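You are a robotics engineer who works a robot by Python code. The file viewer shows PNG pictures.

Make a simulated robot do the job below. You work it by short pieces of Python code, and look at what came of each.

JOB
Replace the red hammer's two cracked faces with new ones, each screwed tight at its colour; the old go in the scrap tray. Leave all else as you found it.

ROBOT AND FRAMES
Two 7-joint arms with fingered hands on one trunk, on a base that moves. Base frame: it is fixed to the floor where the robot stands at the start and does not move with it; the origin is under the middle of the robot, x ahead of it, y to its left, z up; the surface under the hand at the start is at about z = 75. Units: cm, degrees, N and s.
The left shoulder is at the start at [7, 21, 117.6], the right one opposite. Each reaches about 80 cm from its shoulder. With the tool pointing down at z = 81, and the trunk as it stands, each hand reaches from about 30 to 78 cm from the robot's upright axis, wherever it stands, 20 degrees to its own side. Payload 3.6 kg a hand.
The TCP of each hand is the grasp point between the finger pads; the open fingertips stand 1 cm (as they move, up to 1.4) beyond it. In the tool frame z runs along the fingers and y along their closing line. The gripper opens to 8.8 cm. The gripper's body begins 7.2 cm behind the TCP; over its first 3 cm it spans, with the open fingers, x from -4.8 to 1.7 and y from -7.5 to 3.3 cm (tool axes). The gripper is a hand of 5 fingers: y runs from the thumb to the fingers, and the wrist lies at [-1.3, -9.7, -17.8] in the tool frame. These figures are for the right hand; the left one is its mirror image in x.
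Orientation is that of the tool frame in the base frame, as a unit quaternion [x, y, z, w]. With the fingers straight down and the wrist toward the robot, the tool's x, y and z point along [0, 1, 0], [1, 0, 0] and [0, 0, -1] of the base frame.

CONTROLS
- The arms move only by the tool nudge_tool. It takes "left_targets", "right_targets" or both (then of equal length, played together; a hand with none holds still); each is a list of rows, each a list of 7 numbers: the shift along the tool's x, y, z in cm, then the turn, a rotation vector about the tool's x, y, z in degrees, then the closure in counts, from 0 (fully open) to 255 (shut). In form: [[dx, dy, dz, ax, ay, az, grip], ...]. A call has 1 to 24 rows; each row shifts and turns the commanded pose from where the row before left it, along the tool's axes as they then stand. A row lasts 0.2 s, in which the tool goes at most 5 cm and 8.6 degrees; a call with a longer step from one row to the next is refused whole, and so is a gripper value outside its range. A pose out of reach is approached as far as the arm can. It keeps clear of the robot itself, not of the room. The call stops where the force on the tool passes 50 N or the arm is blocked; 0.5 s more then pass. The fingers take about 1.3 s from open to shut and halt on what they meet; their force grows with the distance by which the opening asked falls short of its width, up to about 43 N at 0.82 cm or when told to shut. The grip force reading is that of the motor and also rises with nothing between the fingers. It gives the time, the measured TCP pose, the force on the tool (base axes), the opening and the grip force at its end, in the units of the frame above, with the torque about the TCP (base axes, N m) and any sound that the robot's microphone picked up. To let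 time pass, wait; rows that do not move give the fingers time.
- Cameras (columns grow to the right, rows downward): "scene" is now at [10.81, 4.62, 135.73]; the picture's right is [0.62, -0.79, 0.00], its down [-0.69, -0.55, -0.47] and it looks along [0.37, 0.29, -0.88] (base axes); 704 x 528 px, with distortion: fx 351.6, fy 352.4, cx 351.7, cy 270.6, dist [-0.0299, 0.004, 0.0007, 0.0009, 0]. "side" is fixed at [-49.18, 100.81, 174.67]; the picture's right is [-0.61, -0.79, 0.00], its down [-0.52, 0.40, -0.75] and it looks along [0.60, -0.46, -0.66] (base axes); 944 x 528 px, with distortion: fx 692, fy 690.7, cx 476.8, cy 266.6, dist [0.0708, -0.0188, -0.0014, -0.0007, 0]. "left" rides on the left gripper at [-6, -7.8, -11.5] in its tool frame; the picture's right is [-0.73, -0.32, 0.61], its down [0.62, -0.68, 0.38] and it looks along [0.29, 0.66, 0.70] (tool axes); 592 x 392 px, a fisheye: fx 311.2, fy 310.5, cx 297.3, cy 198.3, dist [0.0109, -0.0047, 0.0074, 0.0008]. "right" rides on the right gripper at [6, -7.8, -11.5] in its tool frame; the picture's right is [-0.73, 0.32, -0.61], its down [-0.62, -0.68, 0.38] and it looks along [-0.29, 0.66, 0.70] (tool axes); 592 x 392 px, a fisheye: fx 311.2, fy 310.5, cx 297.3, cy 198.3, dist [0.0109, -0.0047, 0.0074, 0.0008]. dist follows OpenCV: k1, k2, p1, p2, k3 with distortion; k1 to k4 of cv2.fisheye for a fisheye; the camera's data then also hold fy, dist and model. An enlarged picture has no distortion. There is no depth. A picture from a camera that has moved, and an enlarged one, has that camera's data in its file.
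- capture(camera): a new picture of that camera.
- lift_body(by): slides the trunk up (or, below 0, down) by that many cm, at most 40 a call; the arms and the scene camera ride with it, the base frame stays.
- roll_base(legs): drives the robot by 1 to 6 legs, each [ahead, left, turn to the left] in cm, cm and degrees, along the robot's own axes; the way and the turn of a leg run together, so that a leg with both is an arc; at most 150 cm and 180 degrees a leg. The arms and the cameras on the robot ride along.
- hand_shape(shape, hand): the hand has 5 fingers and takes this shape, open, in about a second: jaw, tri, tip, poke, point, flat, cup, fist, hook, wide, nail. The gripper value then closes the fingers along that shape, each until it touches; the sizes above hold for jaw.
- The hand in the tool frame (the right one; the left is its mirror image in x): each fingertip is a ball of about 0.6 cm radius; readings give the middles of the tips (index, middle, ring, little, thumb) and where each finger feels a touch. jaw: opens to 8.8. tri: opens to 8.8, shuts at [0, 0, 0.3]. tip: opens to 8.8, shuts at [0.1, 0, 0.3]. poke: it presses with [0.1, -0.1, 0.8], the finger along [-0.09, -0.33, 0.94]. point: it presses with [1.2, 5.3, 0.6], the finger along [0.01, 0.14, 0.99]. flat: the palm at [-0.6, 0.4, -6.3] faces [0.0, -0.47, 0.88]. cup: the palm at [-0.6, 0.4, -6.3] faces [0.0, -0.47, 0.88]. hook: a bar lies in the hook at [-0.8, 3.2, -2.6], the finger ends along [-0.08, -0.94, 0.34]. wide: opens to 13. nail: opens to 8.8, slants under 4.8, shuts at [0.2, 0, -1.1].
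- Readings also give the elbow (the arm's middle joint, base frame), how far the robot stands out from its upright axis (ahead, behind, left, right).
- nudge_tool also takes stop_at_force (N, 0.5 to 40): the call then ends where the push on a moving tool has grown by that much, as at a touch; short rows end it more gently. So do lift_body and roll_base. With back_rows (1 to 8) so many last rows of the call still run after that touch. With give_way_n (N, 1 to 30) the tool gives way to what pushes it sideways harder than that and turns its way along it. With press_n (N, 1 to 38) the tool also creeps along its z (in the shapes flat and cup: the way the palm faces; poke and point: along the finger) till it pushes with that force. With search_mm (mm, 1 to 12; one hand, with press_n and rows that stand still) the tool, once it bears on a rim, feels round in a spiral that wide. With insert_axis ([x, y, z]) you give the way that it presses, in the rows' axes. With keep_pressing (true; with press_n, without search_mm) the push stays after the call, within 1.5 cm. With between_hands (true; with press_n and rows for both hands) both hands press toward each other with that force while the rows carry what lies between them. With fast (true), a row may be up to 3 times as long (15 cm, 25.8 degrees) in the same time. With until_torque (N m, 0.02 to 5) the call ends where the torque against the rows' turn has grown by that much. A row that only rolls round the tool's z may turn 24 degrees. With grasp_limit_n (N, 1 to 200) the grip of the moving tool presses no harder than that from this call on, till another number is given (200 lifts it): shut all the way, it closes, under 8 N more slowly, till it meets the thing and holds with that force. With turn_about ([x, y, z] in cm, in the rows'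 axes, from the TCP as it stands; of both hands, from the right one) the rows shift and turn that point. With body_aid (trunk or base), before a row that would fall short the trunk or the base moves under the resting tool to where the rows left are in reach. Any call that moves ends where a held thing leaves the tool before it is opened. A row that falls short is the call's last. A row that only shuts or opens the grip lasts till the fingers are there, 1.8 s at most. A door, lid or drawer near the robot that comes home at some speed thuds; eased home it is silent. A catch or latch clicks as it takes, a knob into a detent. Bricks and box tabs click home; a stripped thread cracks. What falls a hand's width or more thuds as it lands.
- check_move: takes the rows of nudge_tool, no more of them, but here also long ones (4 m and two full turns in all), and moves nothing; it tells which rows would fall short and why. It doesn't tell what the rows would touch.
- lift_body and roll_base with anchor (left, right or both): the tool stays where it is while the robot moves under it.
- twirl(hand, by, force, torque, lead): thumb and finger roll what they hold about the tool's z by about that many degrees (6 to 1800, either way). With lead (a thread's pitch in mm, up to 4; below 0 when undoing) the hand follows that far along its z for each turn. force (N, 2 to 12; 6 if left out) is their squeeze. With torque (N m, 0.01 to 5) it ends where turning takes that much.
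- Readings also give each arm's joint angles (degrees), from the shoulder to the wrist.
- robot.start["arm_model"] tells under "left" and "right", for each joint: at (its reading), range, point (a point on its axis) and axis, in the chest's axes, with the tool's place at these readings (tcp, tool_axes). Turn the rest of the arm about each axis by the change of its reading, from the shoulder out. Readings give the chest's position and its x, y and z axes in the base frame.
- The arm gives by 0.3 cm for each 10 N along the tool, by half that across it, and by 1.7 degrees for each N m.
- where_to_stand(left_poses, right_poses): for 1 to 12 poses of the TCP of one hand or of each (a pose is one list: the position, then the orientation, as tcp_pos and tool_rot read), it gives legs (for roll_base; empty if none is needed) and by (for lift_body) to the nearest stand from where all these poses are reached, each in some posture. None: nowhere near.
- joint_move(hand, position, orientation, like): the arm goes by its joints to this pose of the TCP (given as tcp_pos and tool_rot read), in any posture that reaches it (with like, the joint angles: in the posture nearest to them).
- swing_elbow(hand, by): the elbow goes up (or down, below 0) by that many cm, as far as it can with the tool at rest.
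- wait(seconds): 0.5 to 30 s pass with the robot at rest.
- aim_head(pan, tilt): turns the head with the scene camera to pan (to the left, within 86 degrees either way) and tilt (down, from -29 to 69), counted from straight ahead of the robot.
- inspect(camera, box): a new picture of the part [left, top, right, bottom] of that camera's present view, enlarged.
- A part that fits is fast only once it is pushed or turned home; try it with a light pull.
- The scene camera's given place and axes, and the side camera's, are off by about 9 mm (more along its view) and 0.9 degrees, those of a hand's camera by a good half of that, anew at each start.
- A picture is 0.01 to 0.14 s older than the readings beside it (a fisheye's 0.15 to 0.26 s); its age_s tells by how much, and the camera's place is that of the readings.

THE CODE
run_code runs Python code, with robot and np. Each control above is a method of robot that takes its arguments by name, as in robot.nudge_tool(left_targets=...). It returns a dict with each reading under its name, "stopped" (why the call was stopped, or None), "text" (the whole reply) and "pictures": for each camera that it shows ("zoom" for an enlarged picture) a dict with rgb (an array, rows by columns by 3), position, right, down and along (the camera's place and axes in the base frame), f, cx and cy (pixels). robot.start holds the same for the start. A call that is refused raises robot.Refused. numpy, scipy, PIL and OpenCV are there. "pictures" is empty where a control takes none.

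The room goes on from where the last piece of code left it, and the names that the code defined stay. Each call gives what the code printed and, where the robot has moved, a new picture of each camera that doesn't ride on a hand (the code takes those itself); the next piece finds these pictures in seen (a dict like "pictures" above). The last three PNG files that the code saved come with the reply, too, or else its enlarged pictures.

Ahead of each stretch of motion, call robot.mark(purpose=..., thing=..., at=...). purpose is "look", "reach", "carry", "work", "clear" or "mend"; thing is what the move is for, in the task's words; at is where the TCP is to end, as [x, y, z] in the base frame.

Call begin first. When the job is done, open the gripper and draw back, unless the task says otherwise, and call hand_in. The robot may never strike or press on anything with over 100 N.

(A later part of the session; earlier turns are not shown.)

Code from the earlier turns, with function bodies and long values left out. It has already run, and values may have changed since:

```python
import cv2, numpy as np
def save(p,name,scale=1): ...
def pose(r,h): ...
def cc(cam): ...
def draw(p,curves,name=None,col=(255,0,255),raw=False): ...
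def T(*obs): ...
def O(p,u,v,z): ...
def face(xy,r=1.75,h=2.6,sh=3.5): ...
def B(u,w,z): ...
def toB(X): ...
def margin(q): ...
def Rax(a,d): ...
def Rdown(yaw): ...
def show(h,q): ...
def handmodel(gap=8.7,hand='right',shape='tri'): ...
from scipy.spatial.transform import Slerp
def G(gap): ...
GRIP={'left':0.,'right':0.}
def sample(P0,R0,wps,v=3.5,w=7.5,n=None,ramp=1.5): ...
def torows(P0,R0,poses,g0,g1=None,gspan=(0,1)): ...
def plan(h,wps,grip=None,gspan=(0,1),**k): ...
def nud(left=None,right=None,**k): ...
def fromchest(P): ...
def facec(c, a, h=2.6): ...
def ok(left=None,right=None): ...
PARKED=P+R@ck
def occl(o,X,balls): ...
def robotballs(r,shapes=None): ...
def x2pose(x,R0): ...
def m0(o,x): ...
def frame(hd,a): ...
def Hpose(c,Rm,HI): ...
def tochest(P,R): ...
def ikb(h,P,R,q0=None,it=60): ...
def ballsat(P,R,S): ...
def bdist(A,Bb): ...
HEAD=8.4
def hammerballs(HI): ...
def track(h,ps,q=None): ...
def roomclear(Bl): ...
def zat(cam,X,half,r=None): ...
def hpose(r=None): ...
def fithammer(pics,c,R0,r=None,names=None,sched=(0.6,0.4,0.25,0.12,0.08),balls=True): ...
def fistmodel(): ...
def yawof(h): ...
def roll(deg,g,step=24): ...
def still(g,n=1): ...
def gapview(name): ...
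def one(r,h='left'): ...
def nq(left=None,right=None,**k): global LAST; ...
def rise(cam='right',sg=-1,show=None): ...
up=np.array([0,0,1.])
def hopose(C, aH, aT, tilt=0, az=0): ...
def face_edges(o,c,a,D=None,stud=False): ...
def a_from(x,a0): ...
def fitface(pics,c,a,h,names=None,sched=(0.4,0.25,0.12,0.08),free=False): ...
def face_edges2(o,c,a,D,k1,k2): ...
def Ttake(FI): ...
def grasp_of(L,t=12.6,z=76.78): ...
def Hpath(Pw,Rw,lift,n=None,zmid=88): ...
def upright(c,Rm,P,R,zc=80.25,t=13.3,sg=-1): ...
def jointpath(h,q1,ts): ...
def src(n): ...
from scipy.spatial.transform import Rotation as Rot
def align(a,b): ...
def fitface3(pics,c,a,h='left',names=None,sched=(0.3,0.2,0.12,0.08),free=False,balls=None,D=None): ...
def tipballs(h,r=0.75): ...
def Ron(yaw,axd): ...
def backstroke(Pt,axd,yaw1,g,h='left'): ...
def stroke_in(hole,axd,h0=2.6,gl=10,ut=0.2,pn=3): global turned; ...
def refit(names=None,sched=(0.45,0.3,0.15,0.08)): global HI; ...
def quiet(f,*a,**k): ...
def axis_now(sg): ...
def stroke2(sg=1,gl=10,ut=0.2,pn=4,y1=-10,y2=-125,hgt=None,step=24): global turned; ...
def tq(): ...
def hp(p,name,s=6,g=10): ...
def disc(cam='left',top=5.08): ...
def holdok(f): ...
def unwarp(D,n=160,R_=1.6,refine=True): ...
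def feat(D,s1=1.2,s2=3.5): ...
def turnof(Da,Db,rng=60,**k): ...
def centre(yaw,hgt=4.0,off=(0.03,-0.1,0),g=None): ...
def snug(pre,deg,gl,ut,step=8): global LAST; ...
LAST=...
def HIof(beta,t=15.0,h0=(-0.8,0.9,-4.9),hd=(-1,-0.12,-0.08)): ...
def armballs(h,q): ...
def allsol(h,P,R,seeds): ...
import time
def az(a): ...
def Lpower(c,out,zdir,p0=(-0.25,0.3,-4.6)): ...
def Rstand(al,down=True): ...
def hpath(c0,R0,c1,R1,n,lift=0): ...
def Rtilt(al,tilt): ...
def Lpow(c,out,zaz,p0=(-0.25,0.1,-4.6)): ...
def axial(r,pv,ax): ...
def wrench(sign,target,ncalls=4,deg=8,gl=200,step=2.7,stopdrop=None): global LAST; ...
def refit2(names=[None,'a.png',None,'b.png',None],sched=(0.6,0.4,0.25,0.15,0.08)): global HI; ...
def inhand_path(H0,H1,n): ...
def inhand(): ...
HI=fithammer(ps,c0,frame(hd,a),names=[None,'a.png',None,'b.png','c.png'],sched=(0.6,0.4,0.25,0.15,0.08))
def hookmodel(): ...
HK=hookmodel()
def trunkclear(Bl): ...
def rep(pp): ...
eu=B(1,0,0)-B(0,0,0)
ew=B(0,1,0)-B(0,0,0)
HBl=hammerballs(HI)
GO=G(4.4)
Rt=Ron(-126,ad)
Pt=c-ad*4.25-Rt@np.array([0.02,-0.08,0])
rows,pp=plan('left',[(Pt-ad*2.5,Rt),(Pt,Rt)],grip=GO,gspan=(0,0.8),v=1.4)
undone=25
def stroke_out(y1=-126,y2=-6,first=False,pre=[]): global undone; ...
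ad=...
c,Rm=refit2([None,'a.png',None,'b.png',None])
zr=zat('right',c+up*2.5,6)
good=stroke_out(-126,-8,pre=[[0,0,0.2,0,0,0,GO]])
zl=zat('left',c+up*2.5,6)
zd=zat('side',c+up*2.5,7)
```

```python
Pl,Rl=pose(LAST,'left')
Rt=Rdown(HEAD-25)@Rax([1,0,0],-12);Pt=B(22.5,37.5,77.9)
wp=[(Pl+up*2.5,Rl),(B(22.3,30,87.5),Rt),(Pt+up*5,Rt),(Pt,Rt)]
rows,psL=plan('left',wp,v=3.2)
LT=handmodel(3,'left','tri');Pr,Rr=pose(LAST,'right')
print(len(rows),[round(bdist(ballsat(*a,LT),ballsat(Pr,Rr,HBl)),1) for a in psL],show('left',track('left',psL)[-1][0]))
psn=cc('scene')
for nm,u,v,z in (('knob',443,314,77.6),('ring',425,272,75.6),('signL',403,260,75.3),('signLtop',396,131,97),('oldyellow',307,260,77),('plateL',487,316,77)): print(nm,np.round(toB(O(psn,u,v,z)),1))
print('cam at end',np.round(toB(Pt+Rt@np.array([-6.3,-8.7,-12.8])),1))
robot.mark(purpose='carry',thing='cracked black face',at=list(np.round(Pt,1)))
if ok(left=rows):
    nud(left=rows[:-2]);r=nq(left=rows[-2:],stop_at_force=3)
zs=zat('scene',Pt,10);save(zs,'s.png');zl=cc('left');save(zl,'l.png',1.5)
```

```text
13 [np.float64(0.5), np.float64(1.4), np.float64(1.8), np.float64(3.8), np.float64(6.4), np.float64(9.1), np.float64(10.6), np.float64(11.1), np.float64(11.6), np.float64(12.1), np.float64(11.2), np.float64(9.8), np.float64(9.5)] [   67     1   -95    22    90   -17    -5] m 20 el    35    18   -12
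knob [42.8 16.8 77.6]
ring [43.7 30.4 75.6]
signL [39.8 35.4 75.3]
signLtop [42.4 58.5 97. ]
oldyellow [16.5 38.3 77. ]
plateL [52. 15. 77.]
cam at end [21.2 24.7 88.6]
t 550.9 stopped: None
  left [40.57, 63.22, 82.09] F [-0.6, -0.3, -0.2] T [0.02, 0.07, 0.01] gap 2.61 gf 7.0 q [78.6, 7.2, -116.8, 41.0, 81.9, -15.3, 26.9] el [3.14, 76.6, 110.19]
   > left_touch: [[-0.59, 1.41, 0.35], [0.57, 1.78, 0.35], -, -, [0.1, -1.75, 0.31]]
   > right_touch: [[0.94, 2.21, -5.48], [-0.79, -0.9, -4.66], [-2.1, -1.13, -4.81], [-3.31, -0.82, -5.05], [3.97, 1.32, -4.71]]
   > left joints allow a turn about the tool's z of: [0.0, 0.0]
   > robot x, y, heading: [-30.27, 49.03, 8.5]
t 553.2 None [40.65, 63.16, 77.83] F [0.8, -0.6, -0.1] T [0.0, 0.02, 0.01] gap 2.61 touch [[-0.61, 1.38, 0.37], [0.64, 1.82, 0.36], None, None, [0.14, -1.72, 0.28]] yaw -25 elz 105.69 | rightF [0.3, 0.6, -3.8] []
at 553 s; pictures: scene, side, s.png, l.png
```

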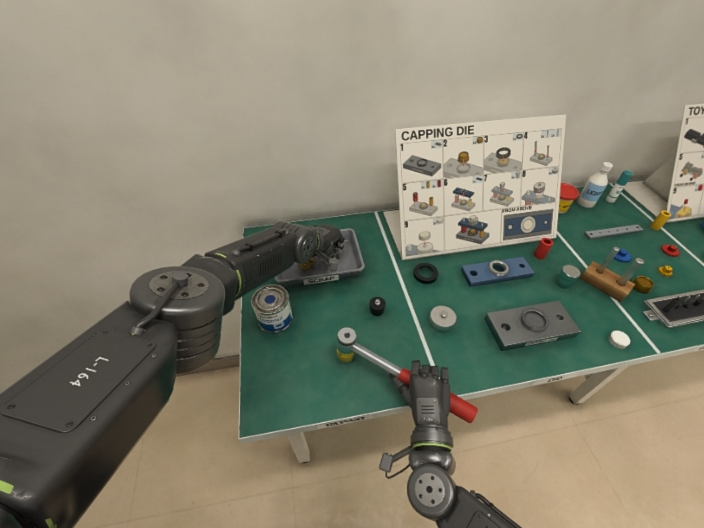

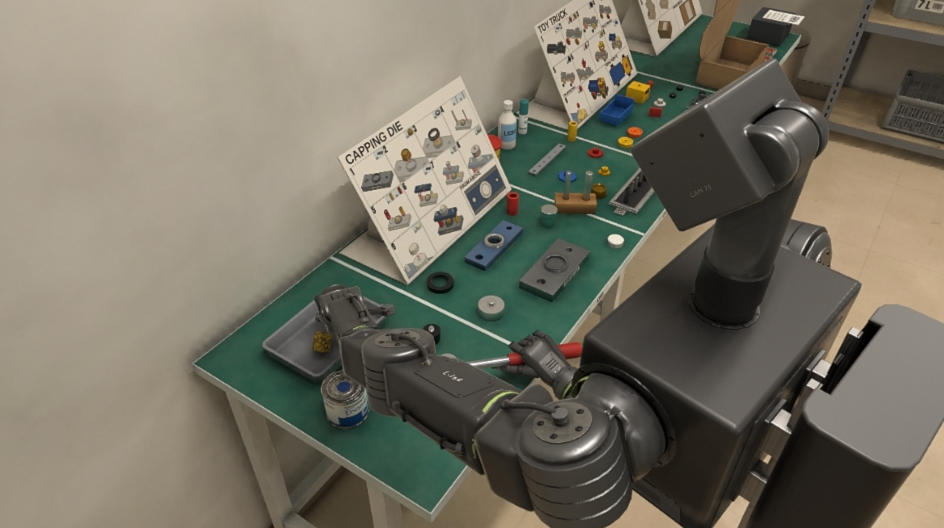

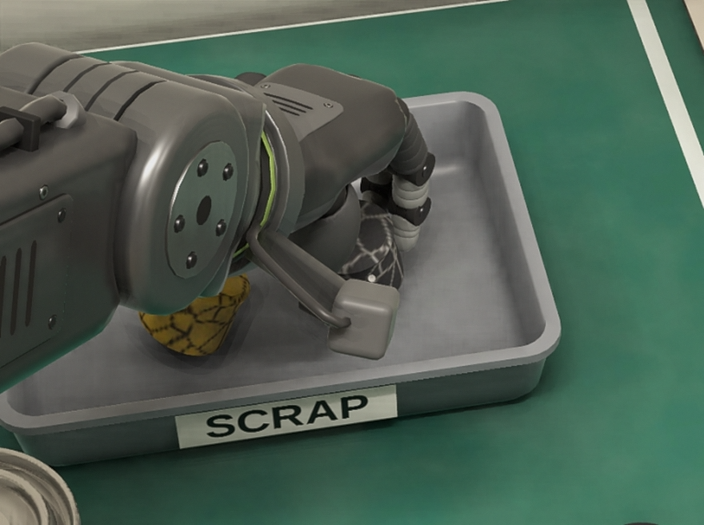

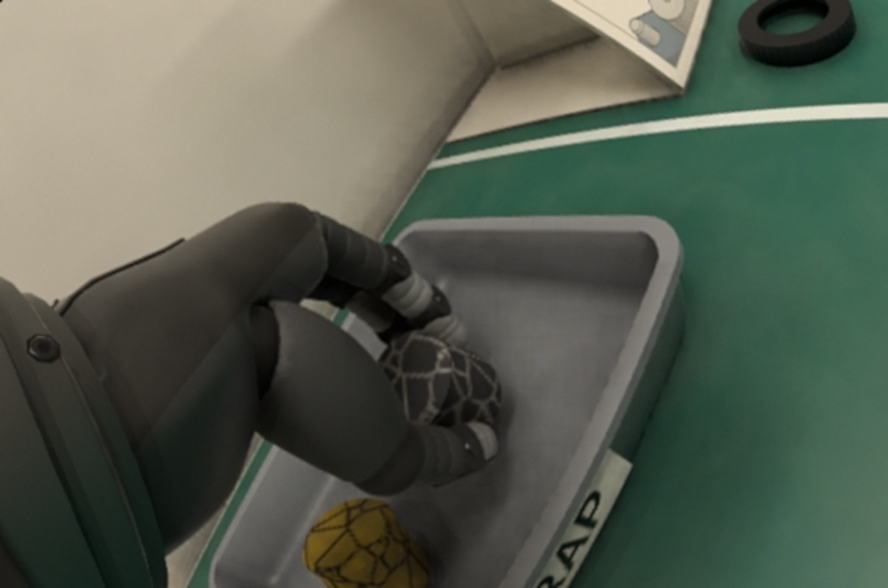

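```python
def Rth(psi,th): return Rdown(HEAD+psi)@Rax([0,1,0],th)
Pr,Rr=pose(LAST,'right');c,Rm=hpose()
HBl=hammerballs(HI);HBw=ballsat(Pr,Rr,HBl);HBw=HBw[HBw[:,2]+HBw[:,3]<84.0]   # without the black face
OBS=np.vstack([HBw,ballsat(Pr,Rr,HK),armballs('right',LAST['right_joint angles']),[[*B(42.8,16.8,76),2.9],[*B(43.7,30.4,75),3.0]]])
def signclear(Bl):
    b=np.array([toB(x) for x in Bl[:,:3]]);return (np.linalg.norm(np.maximum(np.abs(b-[56,48,86])-[17.5,13,12],0),axis=1)-Bl[:,3]).min()
def Lclear(P,R,q,gap=4.6):
    Bl=ballsat(P,R,handmodel(gap,'left','tri'));Ar=armballs('left',q);al=np.vstack([Bl,Ar]);rc=roomclear(al)
    return min(rc[0]+1.0,rc[1],rc[3],bdist(al,OBS),signclear(al))
q0=[76,23,-98,80,90,-45,-20]
def arc_eval(X,psi,th0,th1,q,n=7):
    ms=[];cs=[]
    for th in np.linspace(th0,th1,n):
        R=Rth(psi,th);q,e=ikb('left',X,R,q,it=25);ms.append(margin(q) if e<0.3 else -1);cs.append(Lclear(X,R,q))
    return min(ms),cs[0],min(cs),cs[-1],q
for psi in (-120,-100,-80,-60,-40,-20,0):
    X=np.array([*PARKED[:2],76.8]);qq,_=ikb('left',X,Rth(psi,0),q0)
    s=''
    for th in (-50,-40,40,50):
        m,c0_,cm,c1_,q=arc_eval(X,psi,0,th,qq,4);s+='| th %3d m%3.0f cl %4.1f '%(th,m,c1_)
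    print('park',psi,s)
for psi in (-120,-100,-80,-60,-40,-20,0):
    X=c+up*4.4;qq,_=ikb('left',X,Rth(psi,0),q0);s=''
    for th in (-40,40):
        m,c0_,cm,c1_,q=arc_eval(X,psi,0,th,qq,4);s+='| th %3d m%3.0f cl %4.1f %s'%(th,m,c1_,show('left',q))
    print('hole',psi,s)
```

```text
park -120 | th -50 m -1 cl  1.3 | th -40 m -1 cl  1.5 | th  40 m -1 cl  1.6 | th  50 m -1 cl  1.5 
park -100 | th -50 m -1 cl  0.6 | th -40 m -1 cl  1.5 | th  40 m -1 cl  0.4 | th  50 m -1 cl -0.1 
park -80 | th -50 m -1 cl -0.2 | th -40 m -1 cl  1.3 | th  40 m 25 cl  0.1 | th  50 m 25 cl -0.1 
park -60 | th -50 m -1 cl  0.1 | th -40 m -1 cl  0.9 | th  40 m 31 cl -0.0 | th  50 m 27 cl -1.1 
park -40 | th -50 m -1 cl  0.5 | th -40 m 23 cl  1.5 | th  40 m 15 cl -0.8 | th  50 m 11 cl -1.5 
park -20 | th -50 m 30 cl  0.4 | th -40 m 30 cl  1.5 | th  40 m  7 cl  0.6 | th  50 m  2 cl  0.9 
park 0 | th -50 m 20 cl  1.0 | th -40 m 20 cl  1.4 | th  40 m -1 cl  1.6 | th  50 m -1 cl  1.5 
hole -120 | th -40 m -1 cl  1.5 [   73   -15  -113     2   143   -81   -86] m  0 el    34    10   -10| th  40 m 20 cl  1.5 [   61    42   -88   106    87   -30   -83] m 38 el    28    39   -12
hole -100 | th -40 m -1 cl  1.5 [   75     4  -110    34   147   -81   -66] m  0 el    36    20    -9| th  40 m 28 cl  1.5 [   57    42   -87   114    39   -33   -28] m 30 el    28    39   -13
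hole -80 | th -40 m 10 cl  1.5 [   69    20   -92    59   133   -71   -44] m 10 el    35    29   -10| th  40 m 26 cl  1.5 [   56    37   -89   118    13   -52     6] m 26 el    29    37   -15
hole -60 | th -40 m 25 cl  1.5 [   59    31   -78    77   116   -56   -21] m 25 el    31    34   -14| th  40 m  9 cl  1.5 [   67    28  -103   117     7   -72    35] m  9 el    33    33   -12
hole -40 | th -40 m 27 cl  1.5 [   58    39   -82    93   102   -35     6] m 46 el    29    38   -13| th  40 m  5 cl  1.5 [  101    -2  -137   112    33   -76    86] m  5 el    37    18     4
hole -20 | th -40 m 19 cl  1.5 [   64    44   -94   106    53   -22    69] m 38 el    28    40   -11| th  40 m  4 cl  1.5 [  104   -14  -140   102    56   -77    97] m  4 el    36    12     5
hole 0 | th -40 m 13 cl  1.5 [   58    44   -91   115    15   -41   112] m 29 el    27    40   -13| th  40 m  1 cl  1.5 [  103   -20  -141    89    76   -80    99] m  1 el    35     9     4
at 553 s; pictures: none, as the robot has not moved
```

```python
t0=time.time();res=[]
for (u,w) in ((8,8),(12,5),(12,12),(14,17),(18,20),(22,22),(26,22),(30,22),(26,18),(22,26)):
    X=B(u,w,76.8)
    for psi in (-75,-60,-45,-30,-15):
        qq,_=ikb('left',X,Rth(psi,0),q0,it=30)
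        a=arc_eval(X,psi,0,-48,qq,3);b=arc_eval(X,psi,0,42,qq,3)
        res.append((min(a[0],b[0]),min(a[2],b[2]),u,w,psi,a[0],b[0]))
for r_ in sorted([r_ for r_ in res if r_[1]>0.3],reverse=True)[:14]: print(np.round(r_,1))
print(time.time()-t0)
```

```text
[ 19.2   1.4   8.    8.  -60.   19.2  19.8]
[ 15.9   1.4  12.    5.  -60.   26.1  15.9]
[ 14.4   1.4  12.    5.  -75.   14.4  18.9]
[  9.5   0.4  26.   18.  -45.   24.2   9.5]
[  9.3   1.4  12.    5.  -45.   22.6   9.3]
[  8.9   1.4   8.    8.  -45.   25.8   8.9]
[  8.8   1.4   8.    8.  -75.    8.8  20.7]
[  6.1   1.4   8.    8.  -30.   22.8   6.1]
[  3.    1.4  30.   22.  -15.   27.7   3. ]
[ -1.    1.4  12.    5.  -15.   10.9  -1. ]
[ -1.    1.4  12.    5.  -30.   18.   -1. ]
[ -1.    1.4   8.    8.  -15.   19.1  -1. ]
[ -1.    0.9  12.   12.  -30.   31.5  -1. ]
[ -1.    0.8  26.   18.  -60.   -1.   23.1]
7.083275318145752
at 553 s; pictures: none, as the robot has not moved
```

```python
PSI=-25
X=np.array([*PARKED[:2],76.85]);qq,_=ikb('left',X,Rth(PSI,0),q0)
for th in (-45,25,32,38): print(th,np.round(arc_eval(X,PSI,0,th,qq,4)[:4],1))
Xh=c+up*4.4
for psi in (-70,-85,-100,-125):
    qq2,_=ikb('left',Xh,Rth(psi,0),q0);a=arc_eval(Xh,psi,0,49,qq2,4);print(psi,np.round(a[:4],1),show('left',a[4]),roomclear(ballsat(Xh,Rth(psi,49),handmodel(3,'left','tri'))))
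Pl,Rl=pose(LAST,'left');R1=Rth(PSI,-45);P1=np.array([*PARKED[:2],76.65])-R1@np.array([0.03,-0.15,0.3])
pre=P1-R1[:,2]*2.5+up*2.6
wp=[(Pl+up*6.5,Rl),(pre+up*5+np.array([3,3,0]),Slerp([0,1],Rot.from_matrix([Rl,R1]))(0.75).as_matrix()),(pre,R1)]
psL=sample(Pl,Rl,wp,v=3.0,w=6.5);tr=track('left',psL)
print([round(Lclear(P,R,q,4.8),1) for (P,R),(q,e) in zip(psL,tr)],[round(margin(q)) for q,e in tr])
ll=still(G(4.6))+torows(Pl,Rl,psL,G(4.6),G(5.0),(0.4,1))
robot.mark(purpose='clear',thing='cracked black face',at=list(np.round(Pl+up*6.5,1)))
if ok(left=ll):
    quiet(nq,left=ll[:1])
    robot.mark(purpose='reach',thing='new black face',at=list(np.round(P1,1)))
    nud(left=ll[1:])
zs=zat('scene',X,6);zd=zat('side',X,6);zl=zat('left',X,5)
draw(zs,face(PARKED[:2],h=2.8),'a.png');draw(zd,face(PARKED[:2],h=2.8),'b.png');draw(zl,face(PARKED[:2],h=2.8),'c.png')
```

```text
-45 [31.3  1.9  1.5  1.5]
25 [15.8  1.9  1.7  1.7]
32 [11.9  1.9  1.1  1.1]
38 [8.9 1.9 0.  0. ]
-70 [15.   1.8  1.5  1.5] [   53    32   -92   119    -5   -66    16] m 15 el    29    35   -17 [ 8.47 12.25 10.66 18.21]
-85 [24.7  1.8  1.5  1.5] [   49    38   -86   119     3   -48    -0] m 25 el    27    38   -17 [ 8.47 11.86 10.97 18.72]
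-100 [27.6  1.8  1.5  1.5] [   50    43   -83   116    22   -31   -24] m 28 el    26    40   -16 [ 8.47 11.58 11.32 18.25]
-125 [17.4  1.8  1.5  1.5] [   55    44   -83   105    96   -26  -103] m 39 el    27    40   -13 [ 8.47 11.38 12.07 17.55]
[np.float64(-0.7), np.float64(1.5), np.float64(4.3), np.float64(5.4), np.float64(5.8), np.float64(6.3), np.float64(6.6), np.float64(6.6), np.float64(6.6), np.float64(5.6), np.float64(4.1), np.float64(3.6)] [27, 31, 34, 37, 39, 41, 43, 44, 45, 44, 41, 40]
t 558.1 stopped: None
  left [28.83, 53.34, 81.52] F [0.5, -0.7, -0.3] T [0.02, 0.01, -0.02] gap 4.89 gf 0.1 q [60.8, 18.4, -84.0, 57.9, 117.3, -29.3, -2.3] el [-1.5, 81.58, 102.88]
   > right_touch: [[0.97, 2.26, -5.51], [-0.81, -0.89, -4.75], [-2.12, -1.09, -4.85], [-3.33, -0.79, -5.1], [3.98, 1.31, -4.65]]
   > left joints allow a turn about the tool's z of: [30.0, -90.0]
   > robot x, y, heading: [-30.27, 49.03, 8.5]
at 558 s; pictures: scene, side, a.png, b.png, c.png
```

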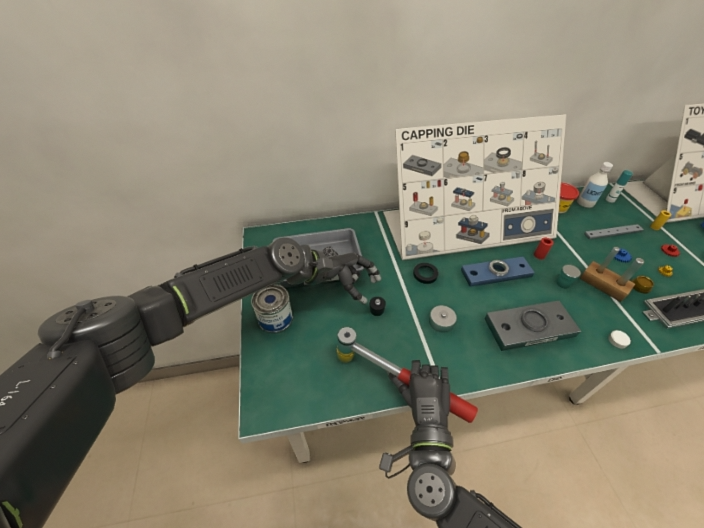

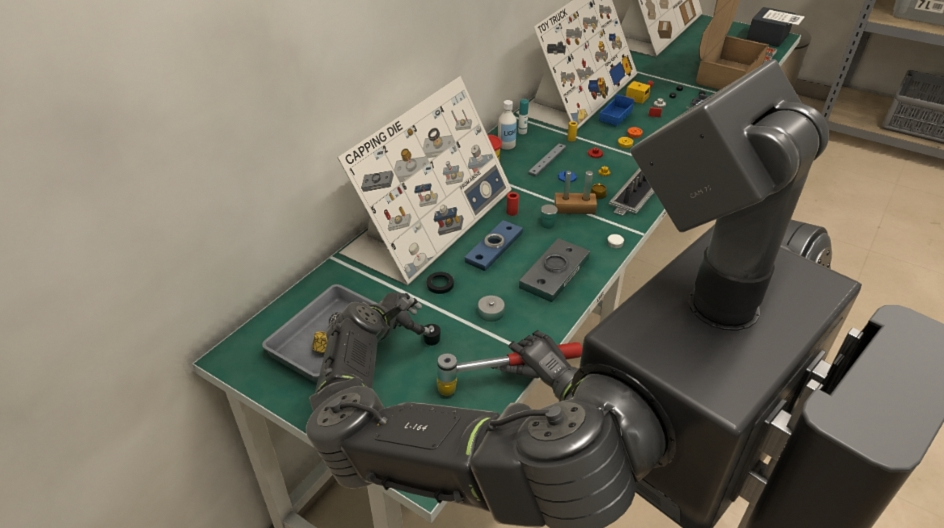

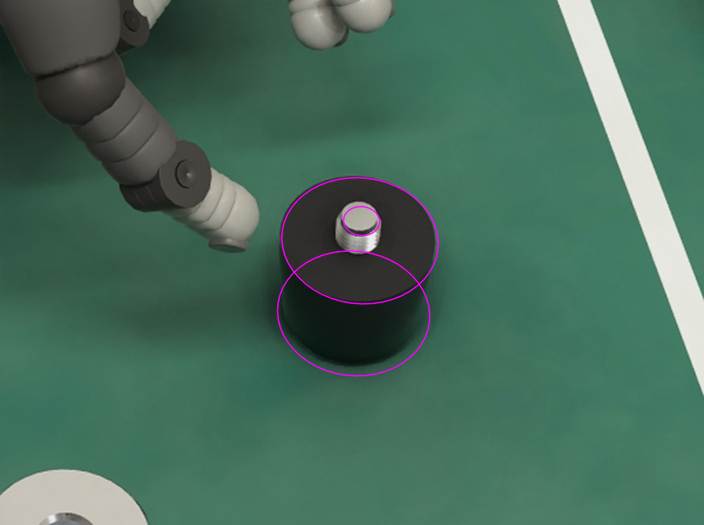

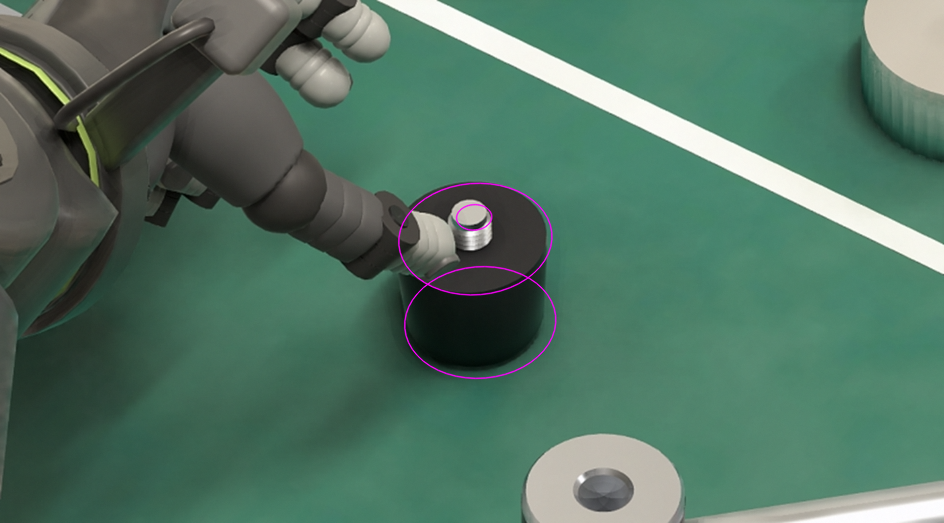

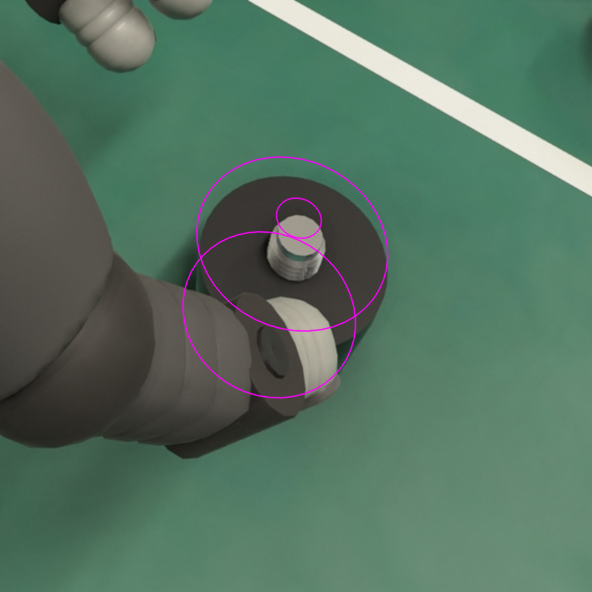

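```python
P1=np.array([28.13,51.33,76.65])-R1@np.array([0.03,-0.2,0.3])
rows,pp=plan('left',[(P1,R1)],n=5)
if ok(left=rows):
    r=nq(left=rows,stop_at_force=4)
    if not r['stopped']:
        P,R=pose(LAST,'left');print('err',R.T@(P1-P))
        r=nq(left=still(255),grasp_limit_n=10)
P,R=pose(LAST,'left')
zs=zat('scene',X,6);zd=zat('side',X,6);zl=zat('left',X,5)
FD3={'r':1.72,'rt':1.52,'h':2.6}
FB=fitface([zl,zs,zd],np.array([28.13,51.33,77.8]),up,'left',names=['c.png','a.png','b.png'])
```

```text
t 560.6 None [28.53, 51.43, 76.75] F [0.5, 0.3, -0.6] T [-0.01, -0.01, -0.02] gap 4.89 touch None yaw -25 elz 100.36 | rightF [-0.3, 0.7, -5.0] []
err [-0.11 -0.15 -0.08]
t 562.1 None [28.53, 51.41, 76.75] F [-1.0, -0.1, -0.2] T [0.01, -0.01, 0.04] gap 2.67 touch [[-0.68, 1.41, 0.2], [0.75, 1.41, 0.26], None, None, [-0.05, -1.79, 0.2]] yaw -25 elz 100.39 | rightF [0.0, -0.2, -4.2] []
fit n [27, 36, 31] median 0.014
face [28.27 51.36 77.88] [ 0.01 -0.05  1.  ] [] in left [-0.88 -0.23 -0.71] [-0.74  0.02 -0.67]
at 562 s; pictures: scene, side, c.png, a.png, b.png
```

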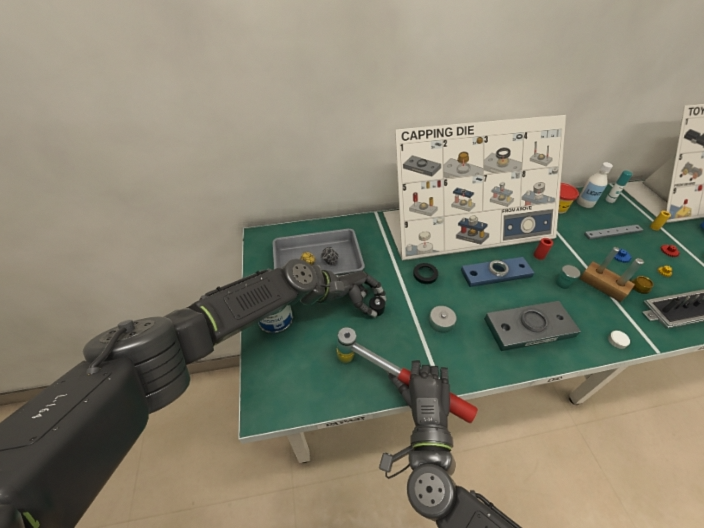

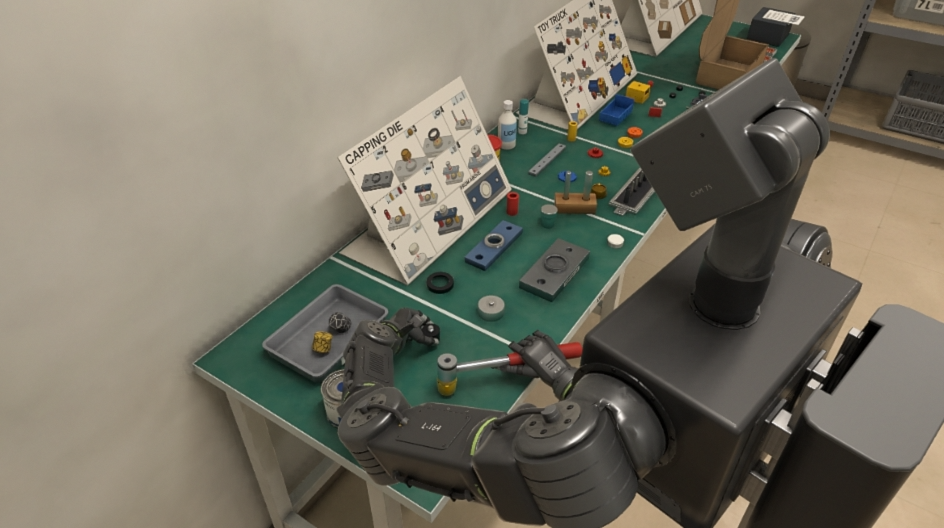

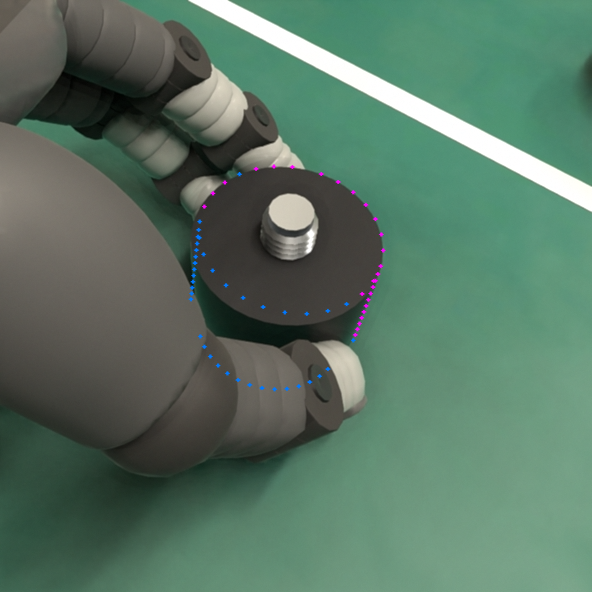

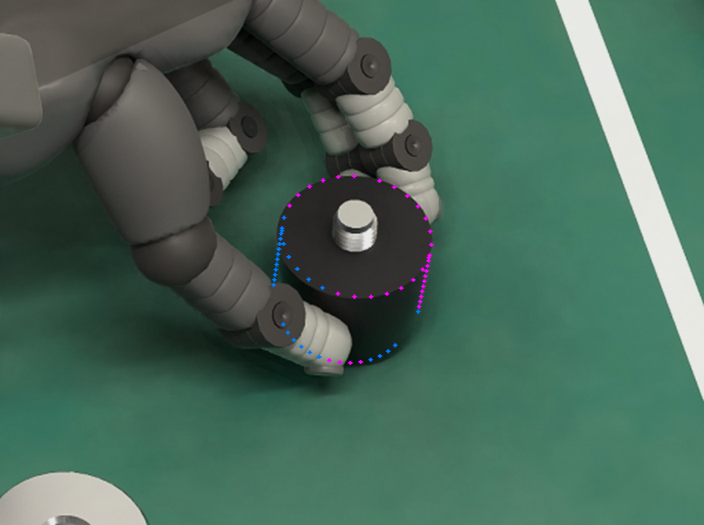

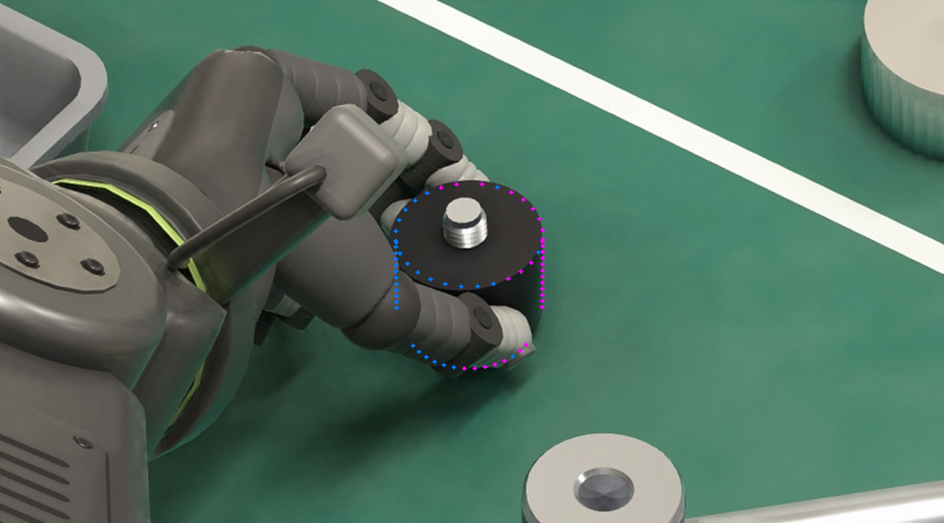

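```python
Pl,Rl=pose(LAST,'left');FC=np.array([0.13,-0.23,0.26]);C0=Pl+Rl@FC
best=[]
for du,dw,psi in ((0,0,-25),(-1.5,0,-25),(0,1,-25),(0,1,-30),(1,1,-30),(0,1.5,-35),(-1,1,-25),(1,0,-25)):
    Xc=C0+eu*du+ew*dw;qq,_=ikb('left',Xc,Rth(psi,0),LAST['left_joint angles'])
    a=arc_eval(Xc,psi,0,-45,qq,3);b=arc_eval(Xc,psi,0,35,qq,3);print(du,dw,psi,np.round([a[0],a[3],b[0],b[3]],1))
```

```text
0 0 -25 [30.6  1.1 11.2  0.5]
-1.5 0 -25 [33.5  1.  10.4  0.4]
0 1 -25 [29.7  0.9 12.9  1.3]
0 1 -30 [25.4  0.5 15.1  0.9]
1 1 -30 [22.5  0.5 14.6  0.9]
0 1.5 -35 [-1.  -0.3 18.7  0.9]
-1 1 -25 [31.7  0.9 12.2  1.2]
1 0 -25 [28.6  1.1 11.9  0.5]
at 562 s; pictures: none, as the robot has not moved
```

```python
Xc=C0+ew*0.8;Xc[2]=76.92
wp=[]
for t in np.linspace(0,1,7)[1:]:
    R=Rth(PSI,-45+78*t);wp.append((C0+(Xc-C0)*t+up*1.1*np.sin(np.pi*t)**0.5*(t<1)-R@FC,R))
psL=sample(Pl,Rl,[(Pl+up*0.5,Rl)]+wp,v=2,w=7.5);ll=torows(Pl,Rl,psL,255)
tr=track('left',psL);print(len(ll),[round(Lclear(P,R,q,3),1) for (P,R),(q,e) in zip(psL,tr)],[round(margin(q)) for q,e in tr])
robot.mark(purpose='carry',thing='new black face',at=list(np.round(psL[-1][0],1)))
if ok(left=ll):
    r=nq(left=ll)
    P,R=pose(LAST,'left');print('centre',P+R@FC,'axis',R@np.array([-0.72,0,-0.69]))
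zs=zat('scene',Xc,6);zd=zat('side',Xc,6);zl=zat('left',Xc,5);save(zs,'a.png');save(zd,'b.png');save(zl,'c.png')
```

```text
13 [np.float64(1.8), np.float64(2.2), np.float64(2.4), np.float64(2.6), np.float64(2.8), np.float64(3.0), np.float64(3.1), np.float64(3.1), np.float64(3.0), np.float64(2.8), np.float64(2.5), np.float64(2.1), np.float64(1.9)] [35, 36, 36, 35, 33, 32, 30, 28, 25, 22, 19, 15, 14]
t 565.4 None [28.94, 51.29, 77.13] F [-0.6, 0.3, 0.0] T [-0.03, -0.02, 0.03] gap 2.67 touch [[-0.77, 1.39, 0.14], [0.68, 1.39, 0.33], None, None, [-0.05, -1.75, 0.19]] yaw -25 elz 106.89 | rightF [-0.7, -0.3, -5.5] []
centre [28.79 51.6  76.98] axis [-0.28 -0.94  0.19]
at 565 s; pictures: scene, side, a.png, b.png, c.png
```

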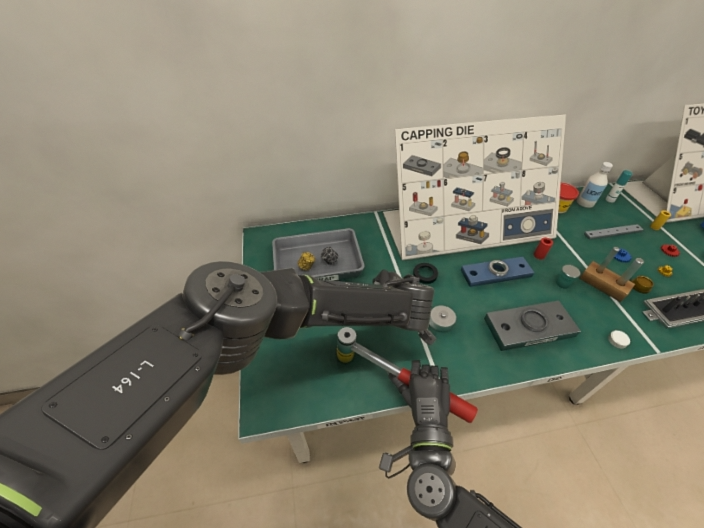

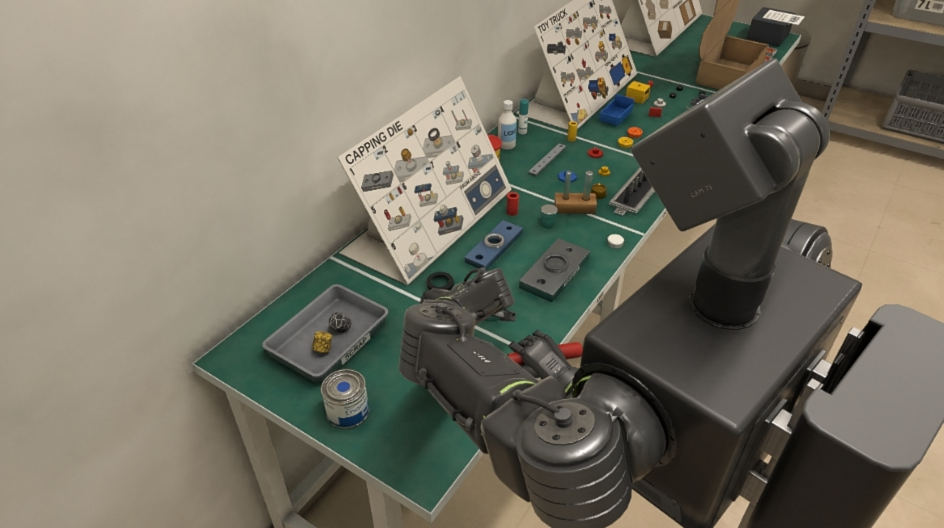

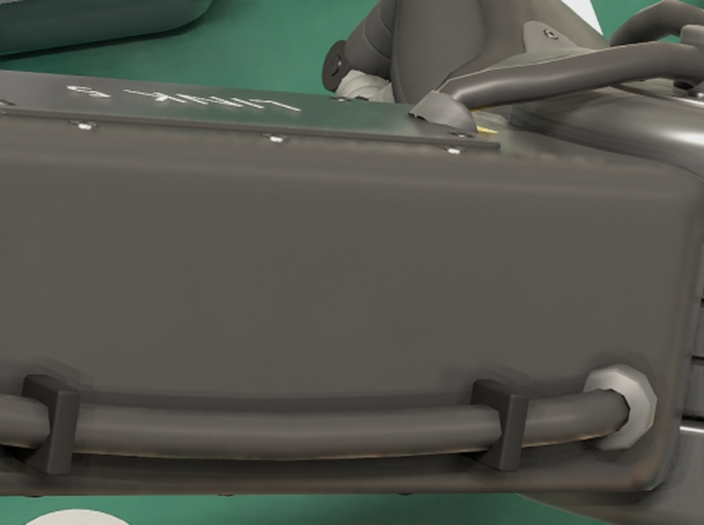

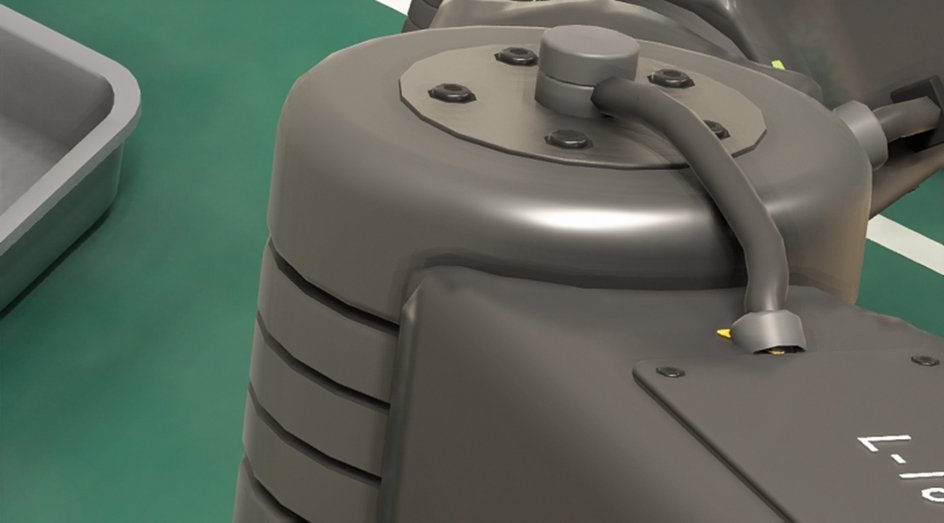

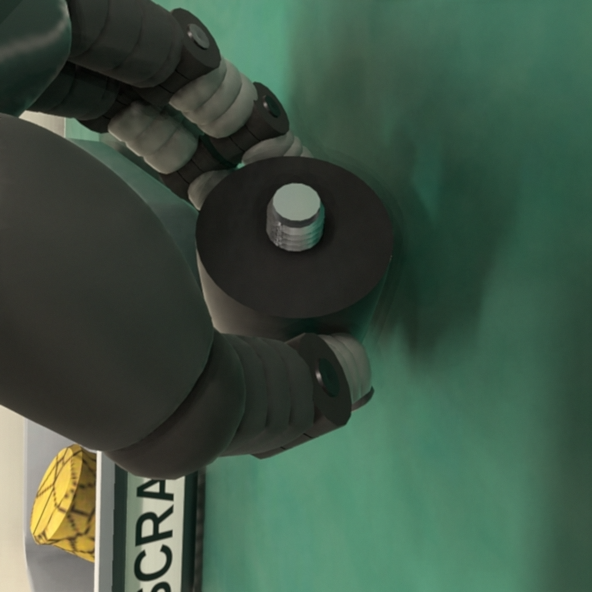

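```python
P,R=pose(LAST,'left')
r=nq(left=[[*(R.T@(-up*0.2)),0,0,0,255]]+still(G(4.5)))
zl=zat('left',Xc,5);save(zl,'c.png');zr=zat('right',Xc,5);save(zr,'r.png')
```

```text
t 568.0 None [29.04, 51.44, 77.11] F [-0.3, 0.5, 0.6] T [0.02, 0.0, -0.03] gap 4.49 touch None yaw -25 elz 106.25 | rightF [0.2, 0.3, -5.0] []
at 568 s; pictures: scene, side, c.png, r.png
```

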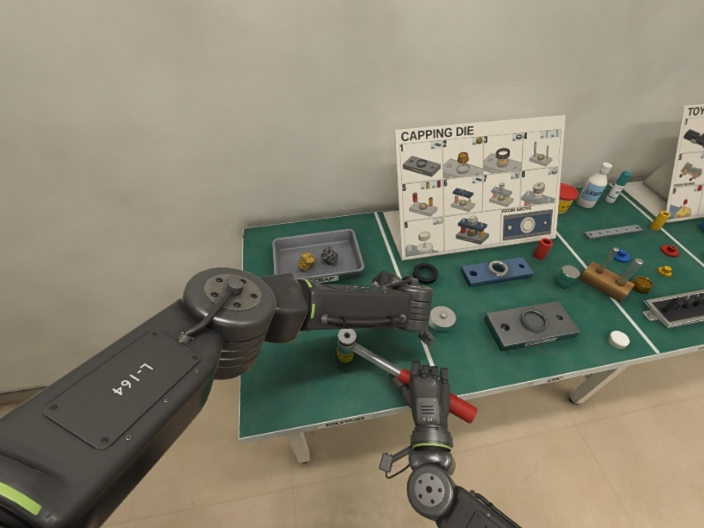

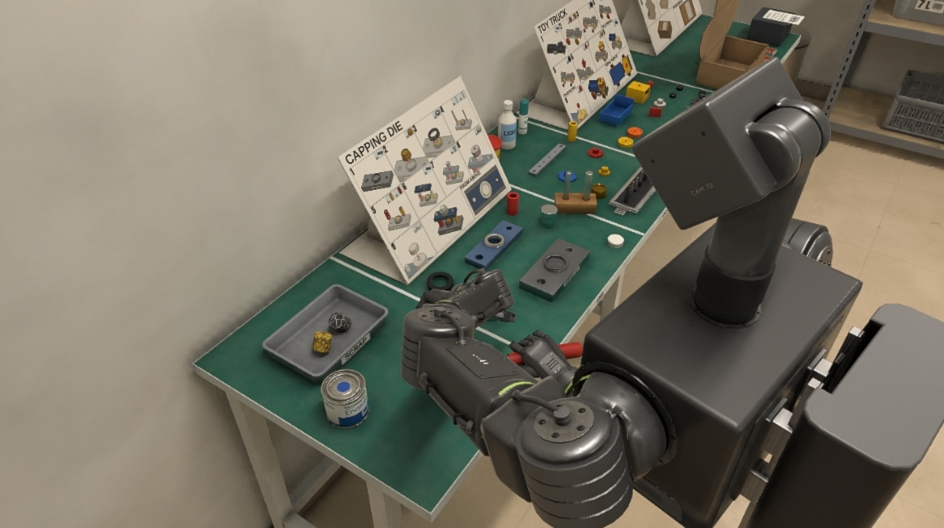

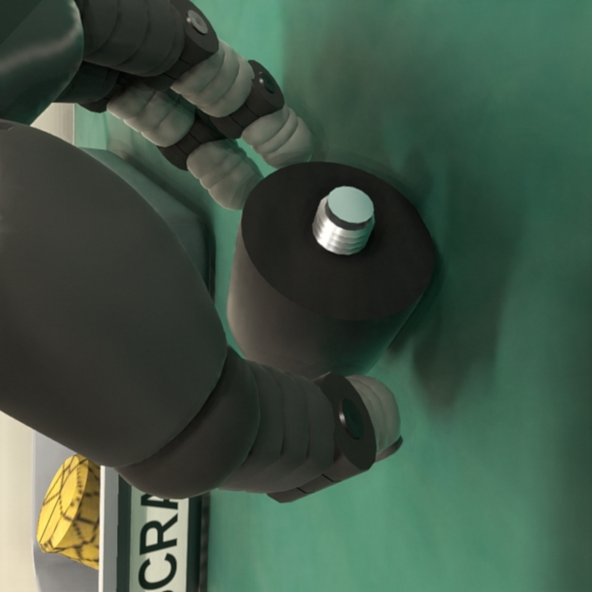

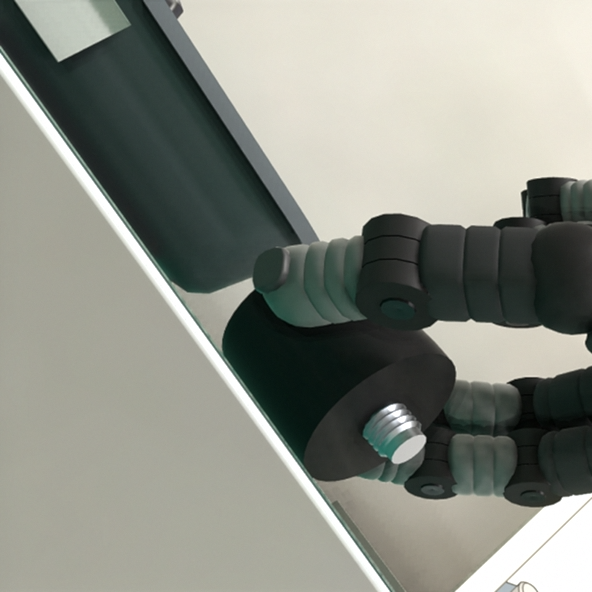

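```python
tip=T((zl,351,205),(zr,409,448));print(tip)
a0=np.array([-0.28,-0.95,0.04]);a0/=np.linalg.norm(a0)
P,R=pose(LAST,'left')
FB=fitface([zl,zr],tip[0]-a0*0.8,a0,'left',names=['c.png','r.png'])
cE,aF=P+R@FB[0],R@FB[1];cM=cE-aF*1.35;print('mid',cM,R.T@(cM-P),'axis az',np.degrees(np.arctan2(aF[1],aF[0])))
```

```text
(array([27.66, 49.05, 76.88]), [0.26, 0.26])
fit n [18, 40] median 0.019
face [28.07 49.61 76.66] [-0.3  -0.95  0.07] [] in left [-1.95 -0.4  -0.73] [-0.8  -0.01 -0.6 ]
mid [28.47 50.89 76.57] [-0.87 -0.39  0.08] axis az -107.3602293540402
at 568 s; pictures: c.png, r.png
```

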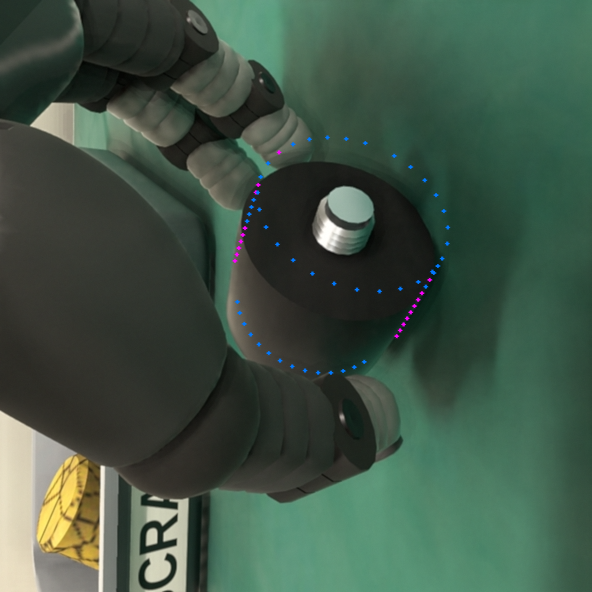

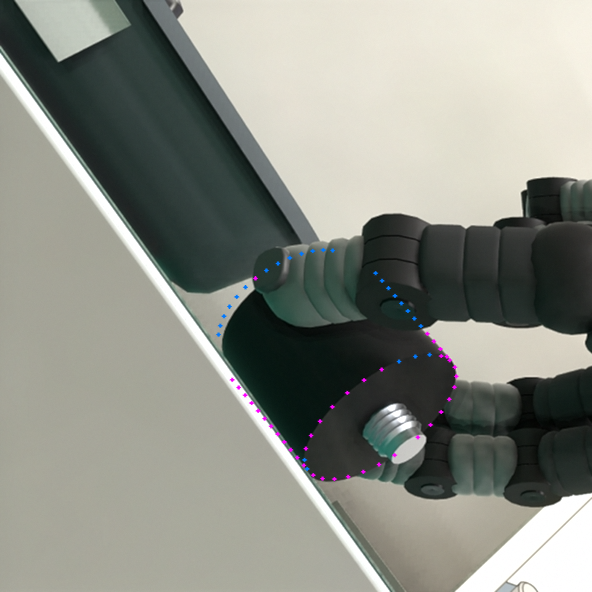

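```python
Pl,Rl=pose(LAST,'left');C0=Pl+Rl@np.array([0.05,-0.1,0.3]);C1=C0.copy();C1[2]=76.85;C1+=a0*0.2
wp=[]
for t in np.linspace(0,1,7)[1:]:
    R=Rth(PSI,33-78*t);wp.append((C0+(C1-C0)*t-R@np.array([0.05,-0.1,0.3]),R))
psL=sample(Pl,Rl,wp,v=2,w=8);ll=torows(Pl,Rl,psL,GRIP['left'])
robot.mark(purpose='reach',thing='new black face',at=list(np.round(psL[-1][0],1)))
if ok(left=ll): r=nq(left=ll)
zs=zat('scene',Xc,6);zd=zat('side',Xc,6);zl=zat('left',Xc,5);zr=zat('right',Xc,5)
FB=fitface([zs,zd],np.array([28.35,50.1,76.7]),a0,'left',names=['a.png','b.png'],sched=(0.6,0.4,0.25,0.12,0.08))
P,R=pose(LAST,'left');cE,aF=P+R@FB[0],R@FB[1];cM=cE-aF*1.35;print('mid',cM,R.T@(cM-P),'axis az',np.degrees(np.arctan2(aF[1],aF[0])))
draw(zl,facec(cE,aF,2.7),'c.png')
```

```text
t 571.1 None [28.97, 51.53, 76.92] F [-1.0, 0.9, 0.7] T [0.0, 0.02, -0.01] gap 4.48 touch None yaw -25 elz 98.95 | rightF [0.2, 0.3, -4.8] []
fit n [46, 30] median 0.019
face [28.28 49.94 76.65] [-0.3  -0.95  0.09] [] in left [-1.03 -0.22  1.4 ] [-0.77 -0.02  0.64]
mid [28.68 51.22 76.53] [ 0.01 -0.19  0.54] axis az -107.58280167161134
at 571 s; pictures: scene, side, a.png, b.png, c.png
```

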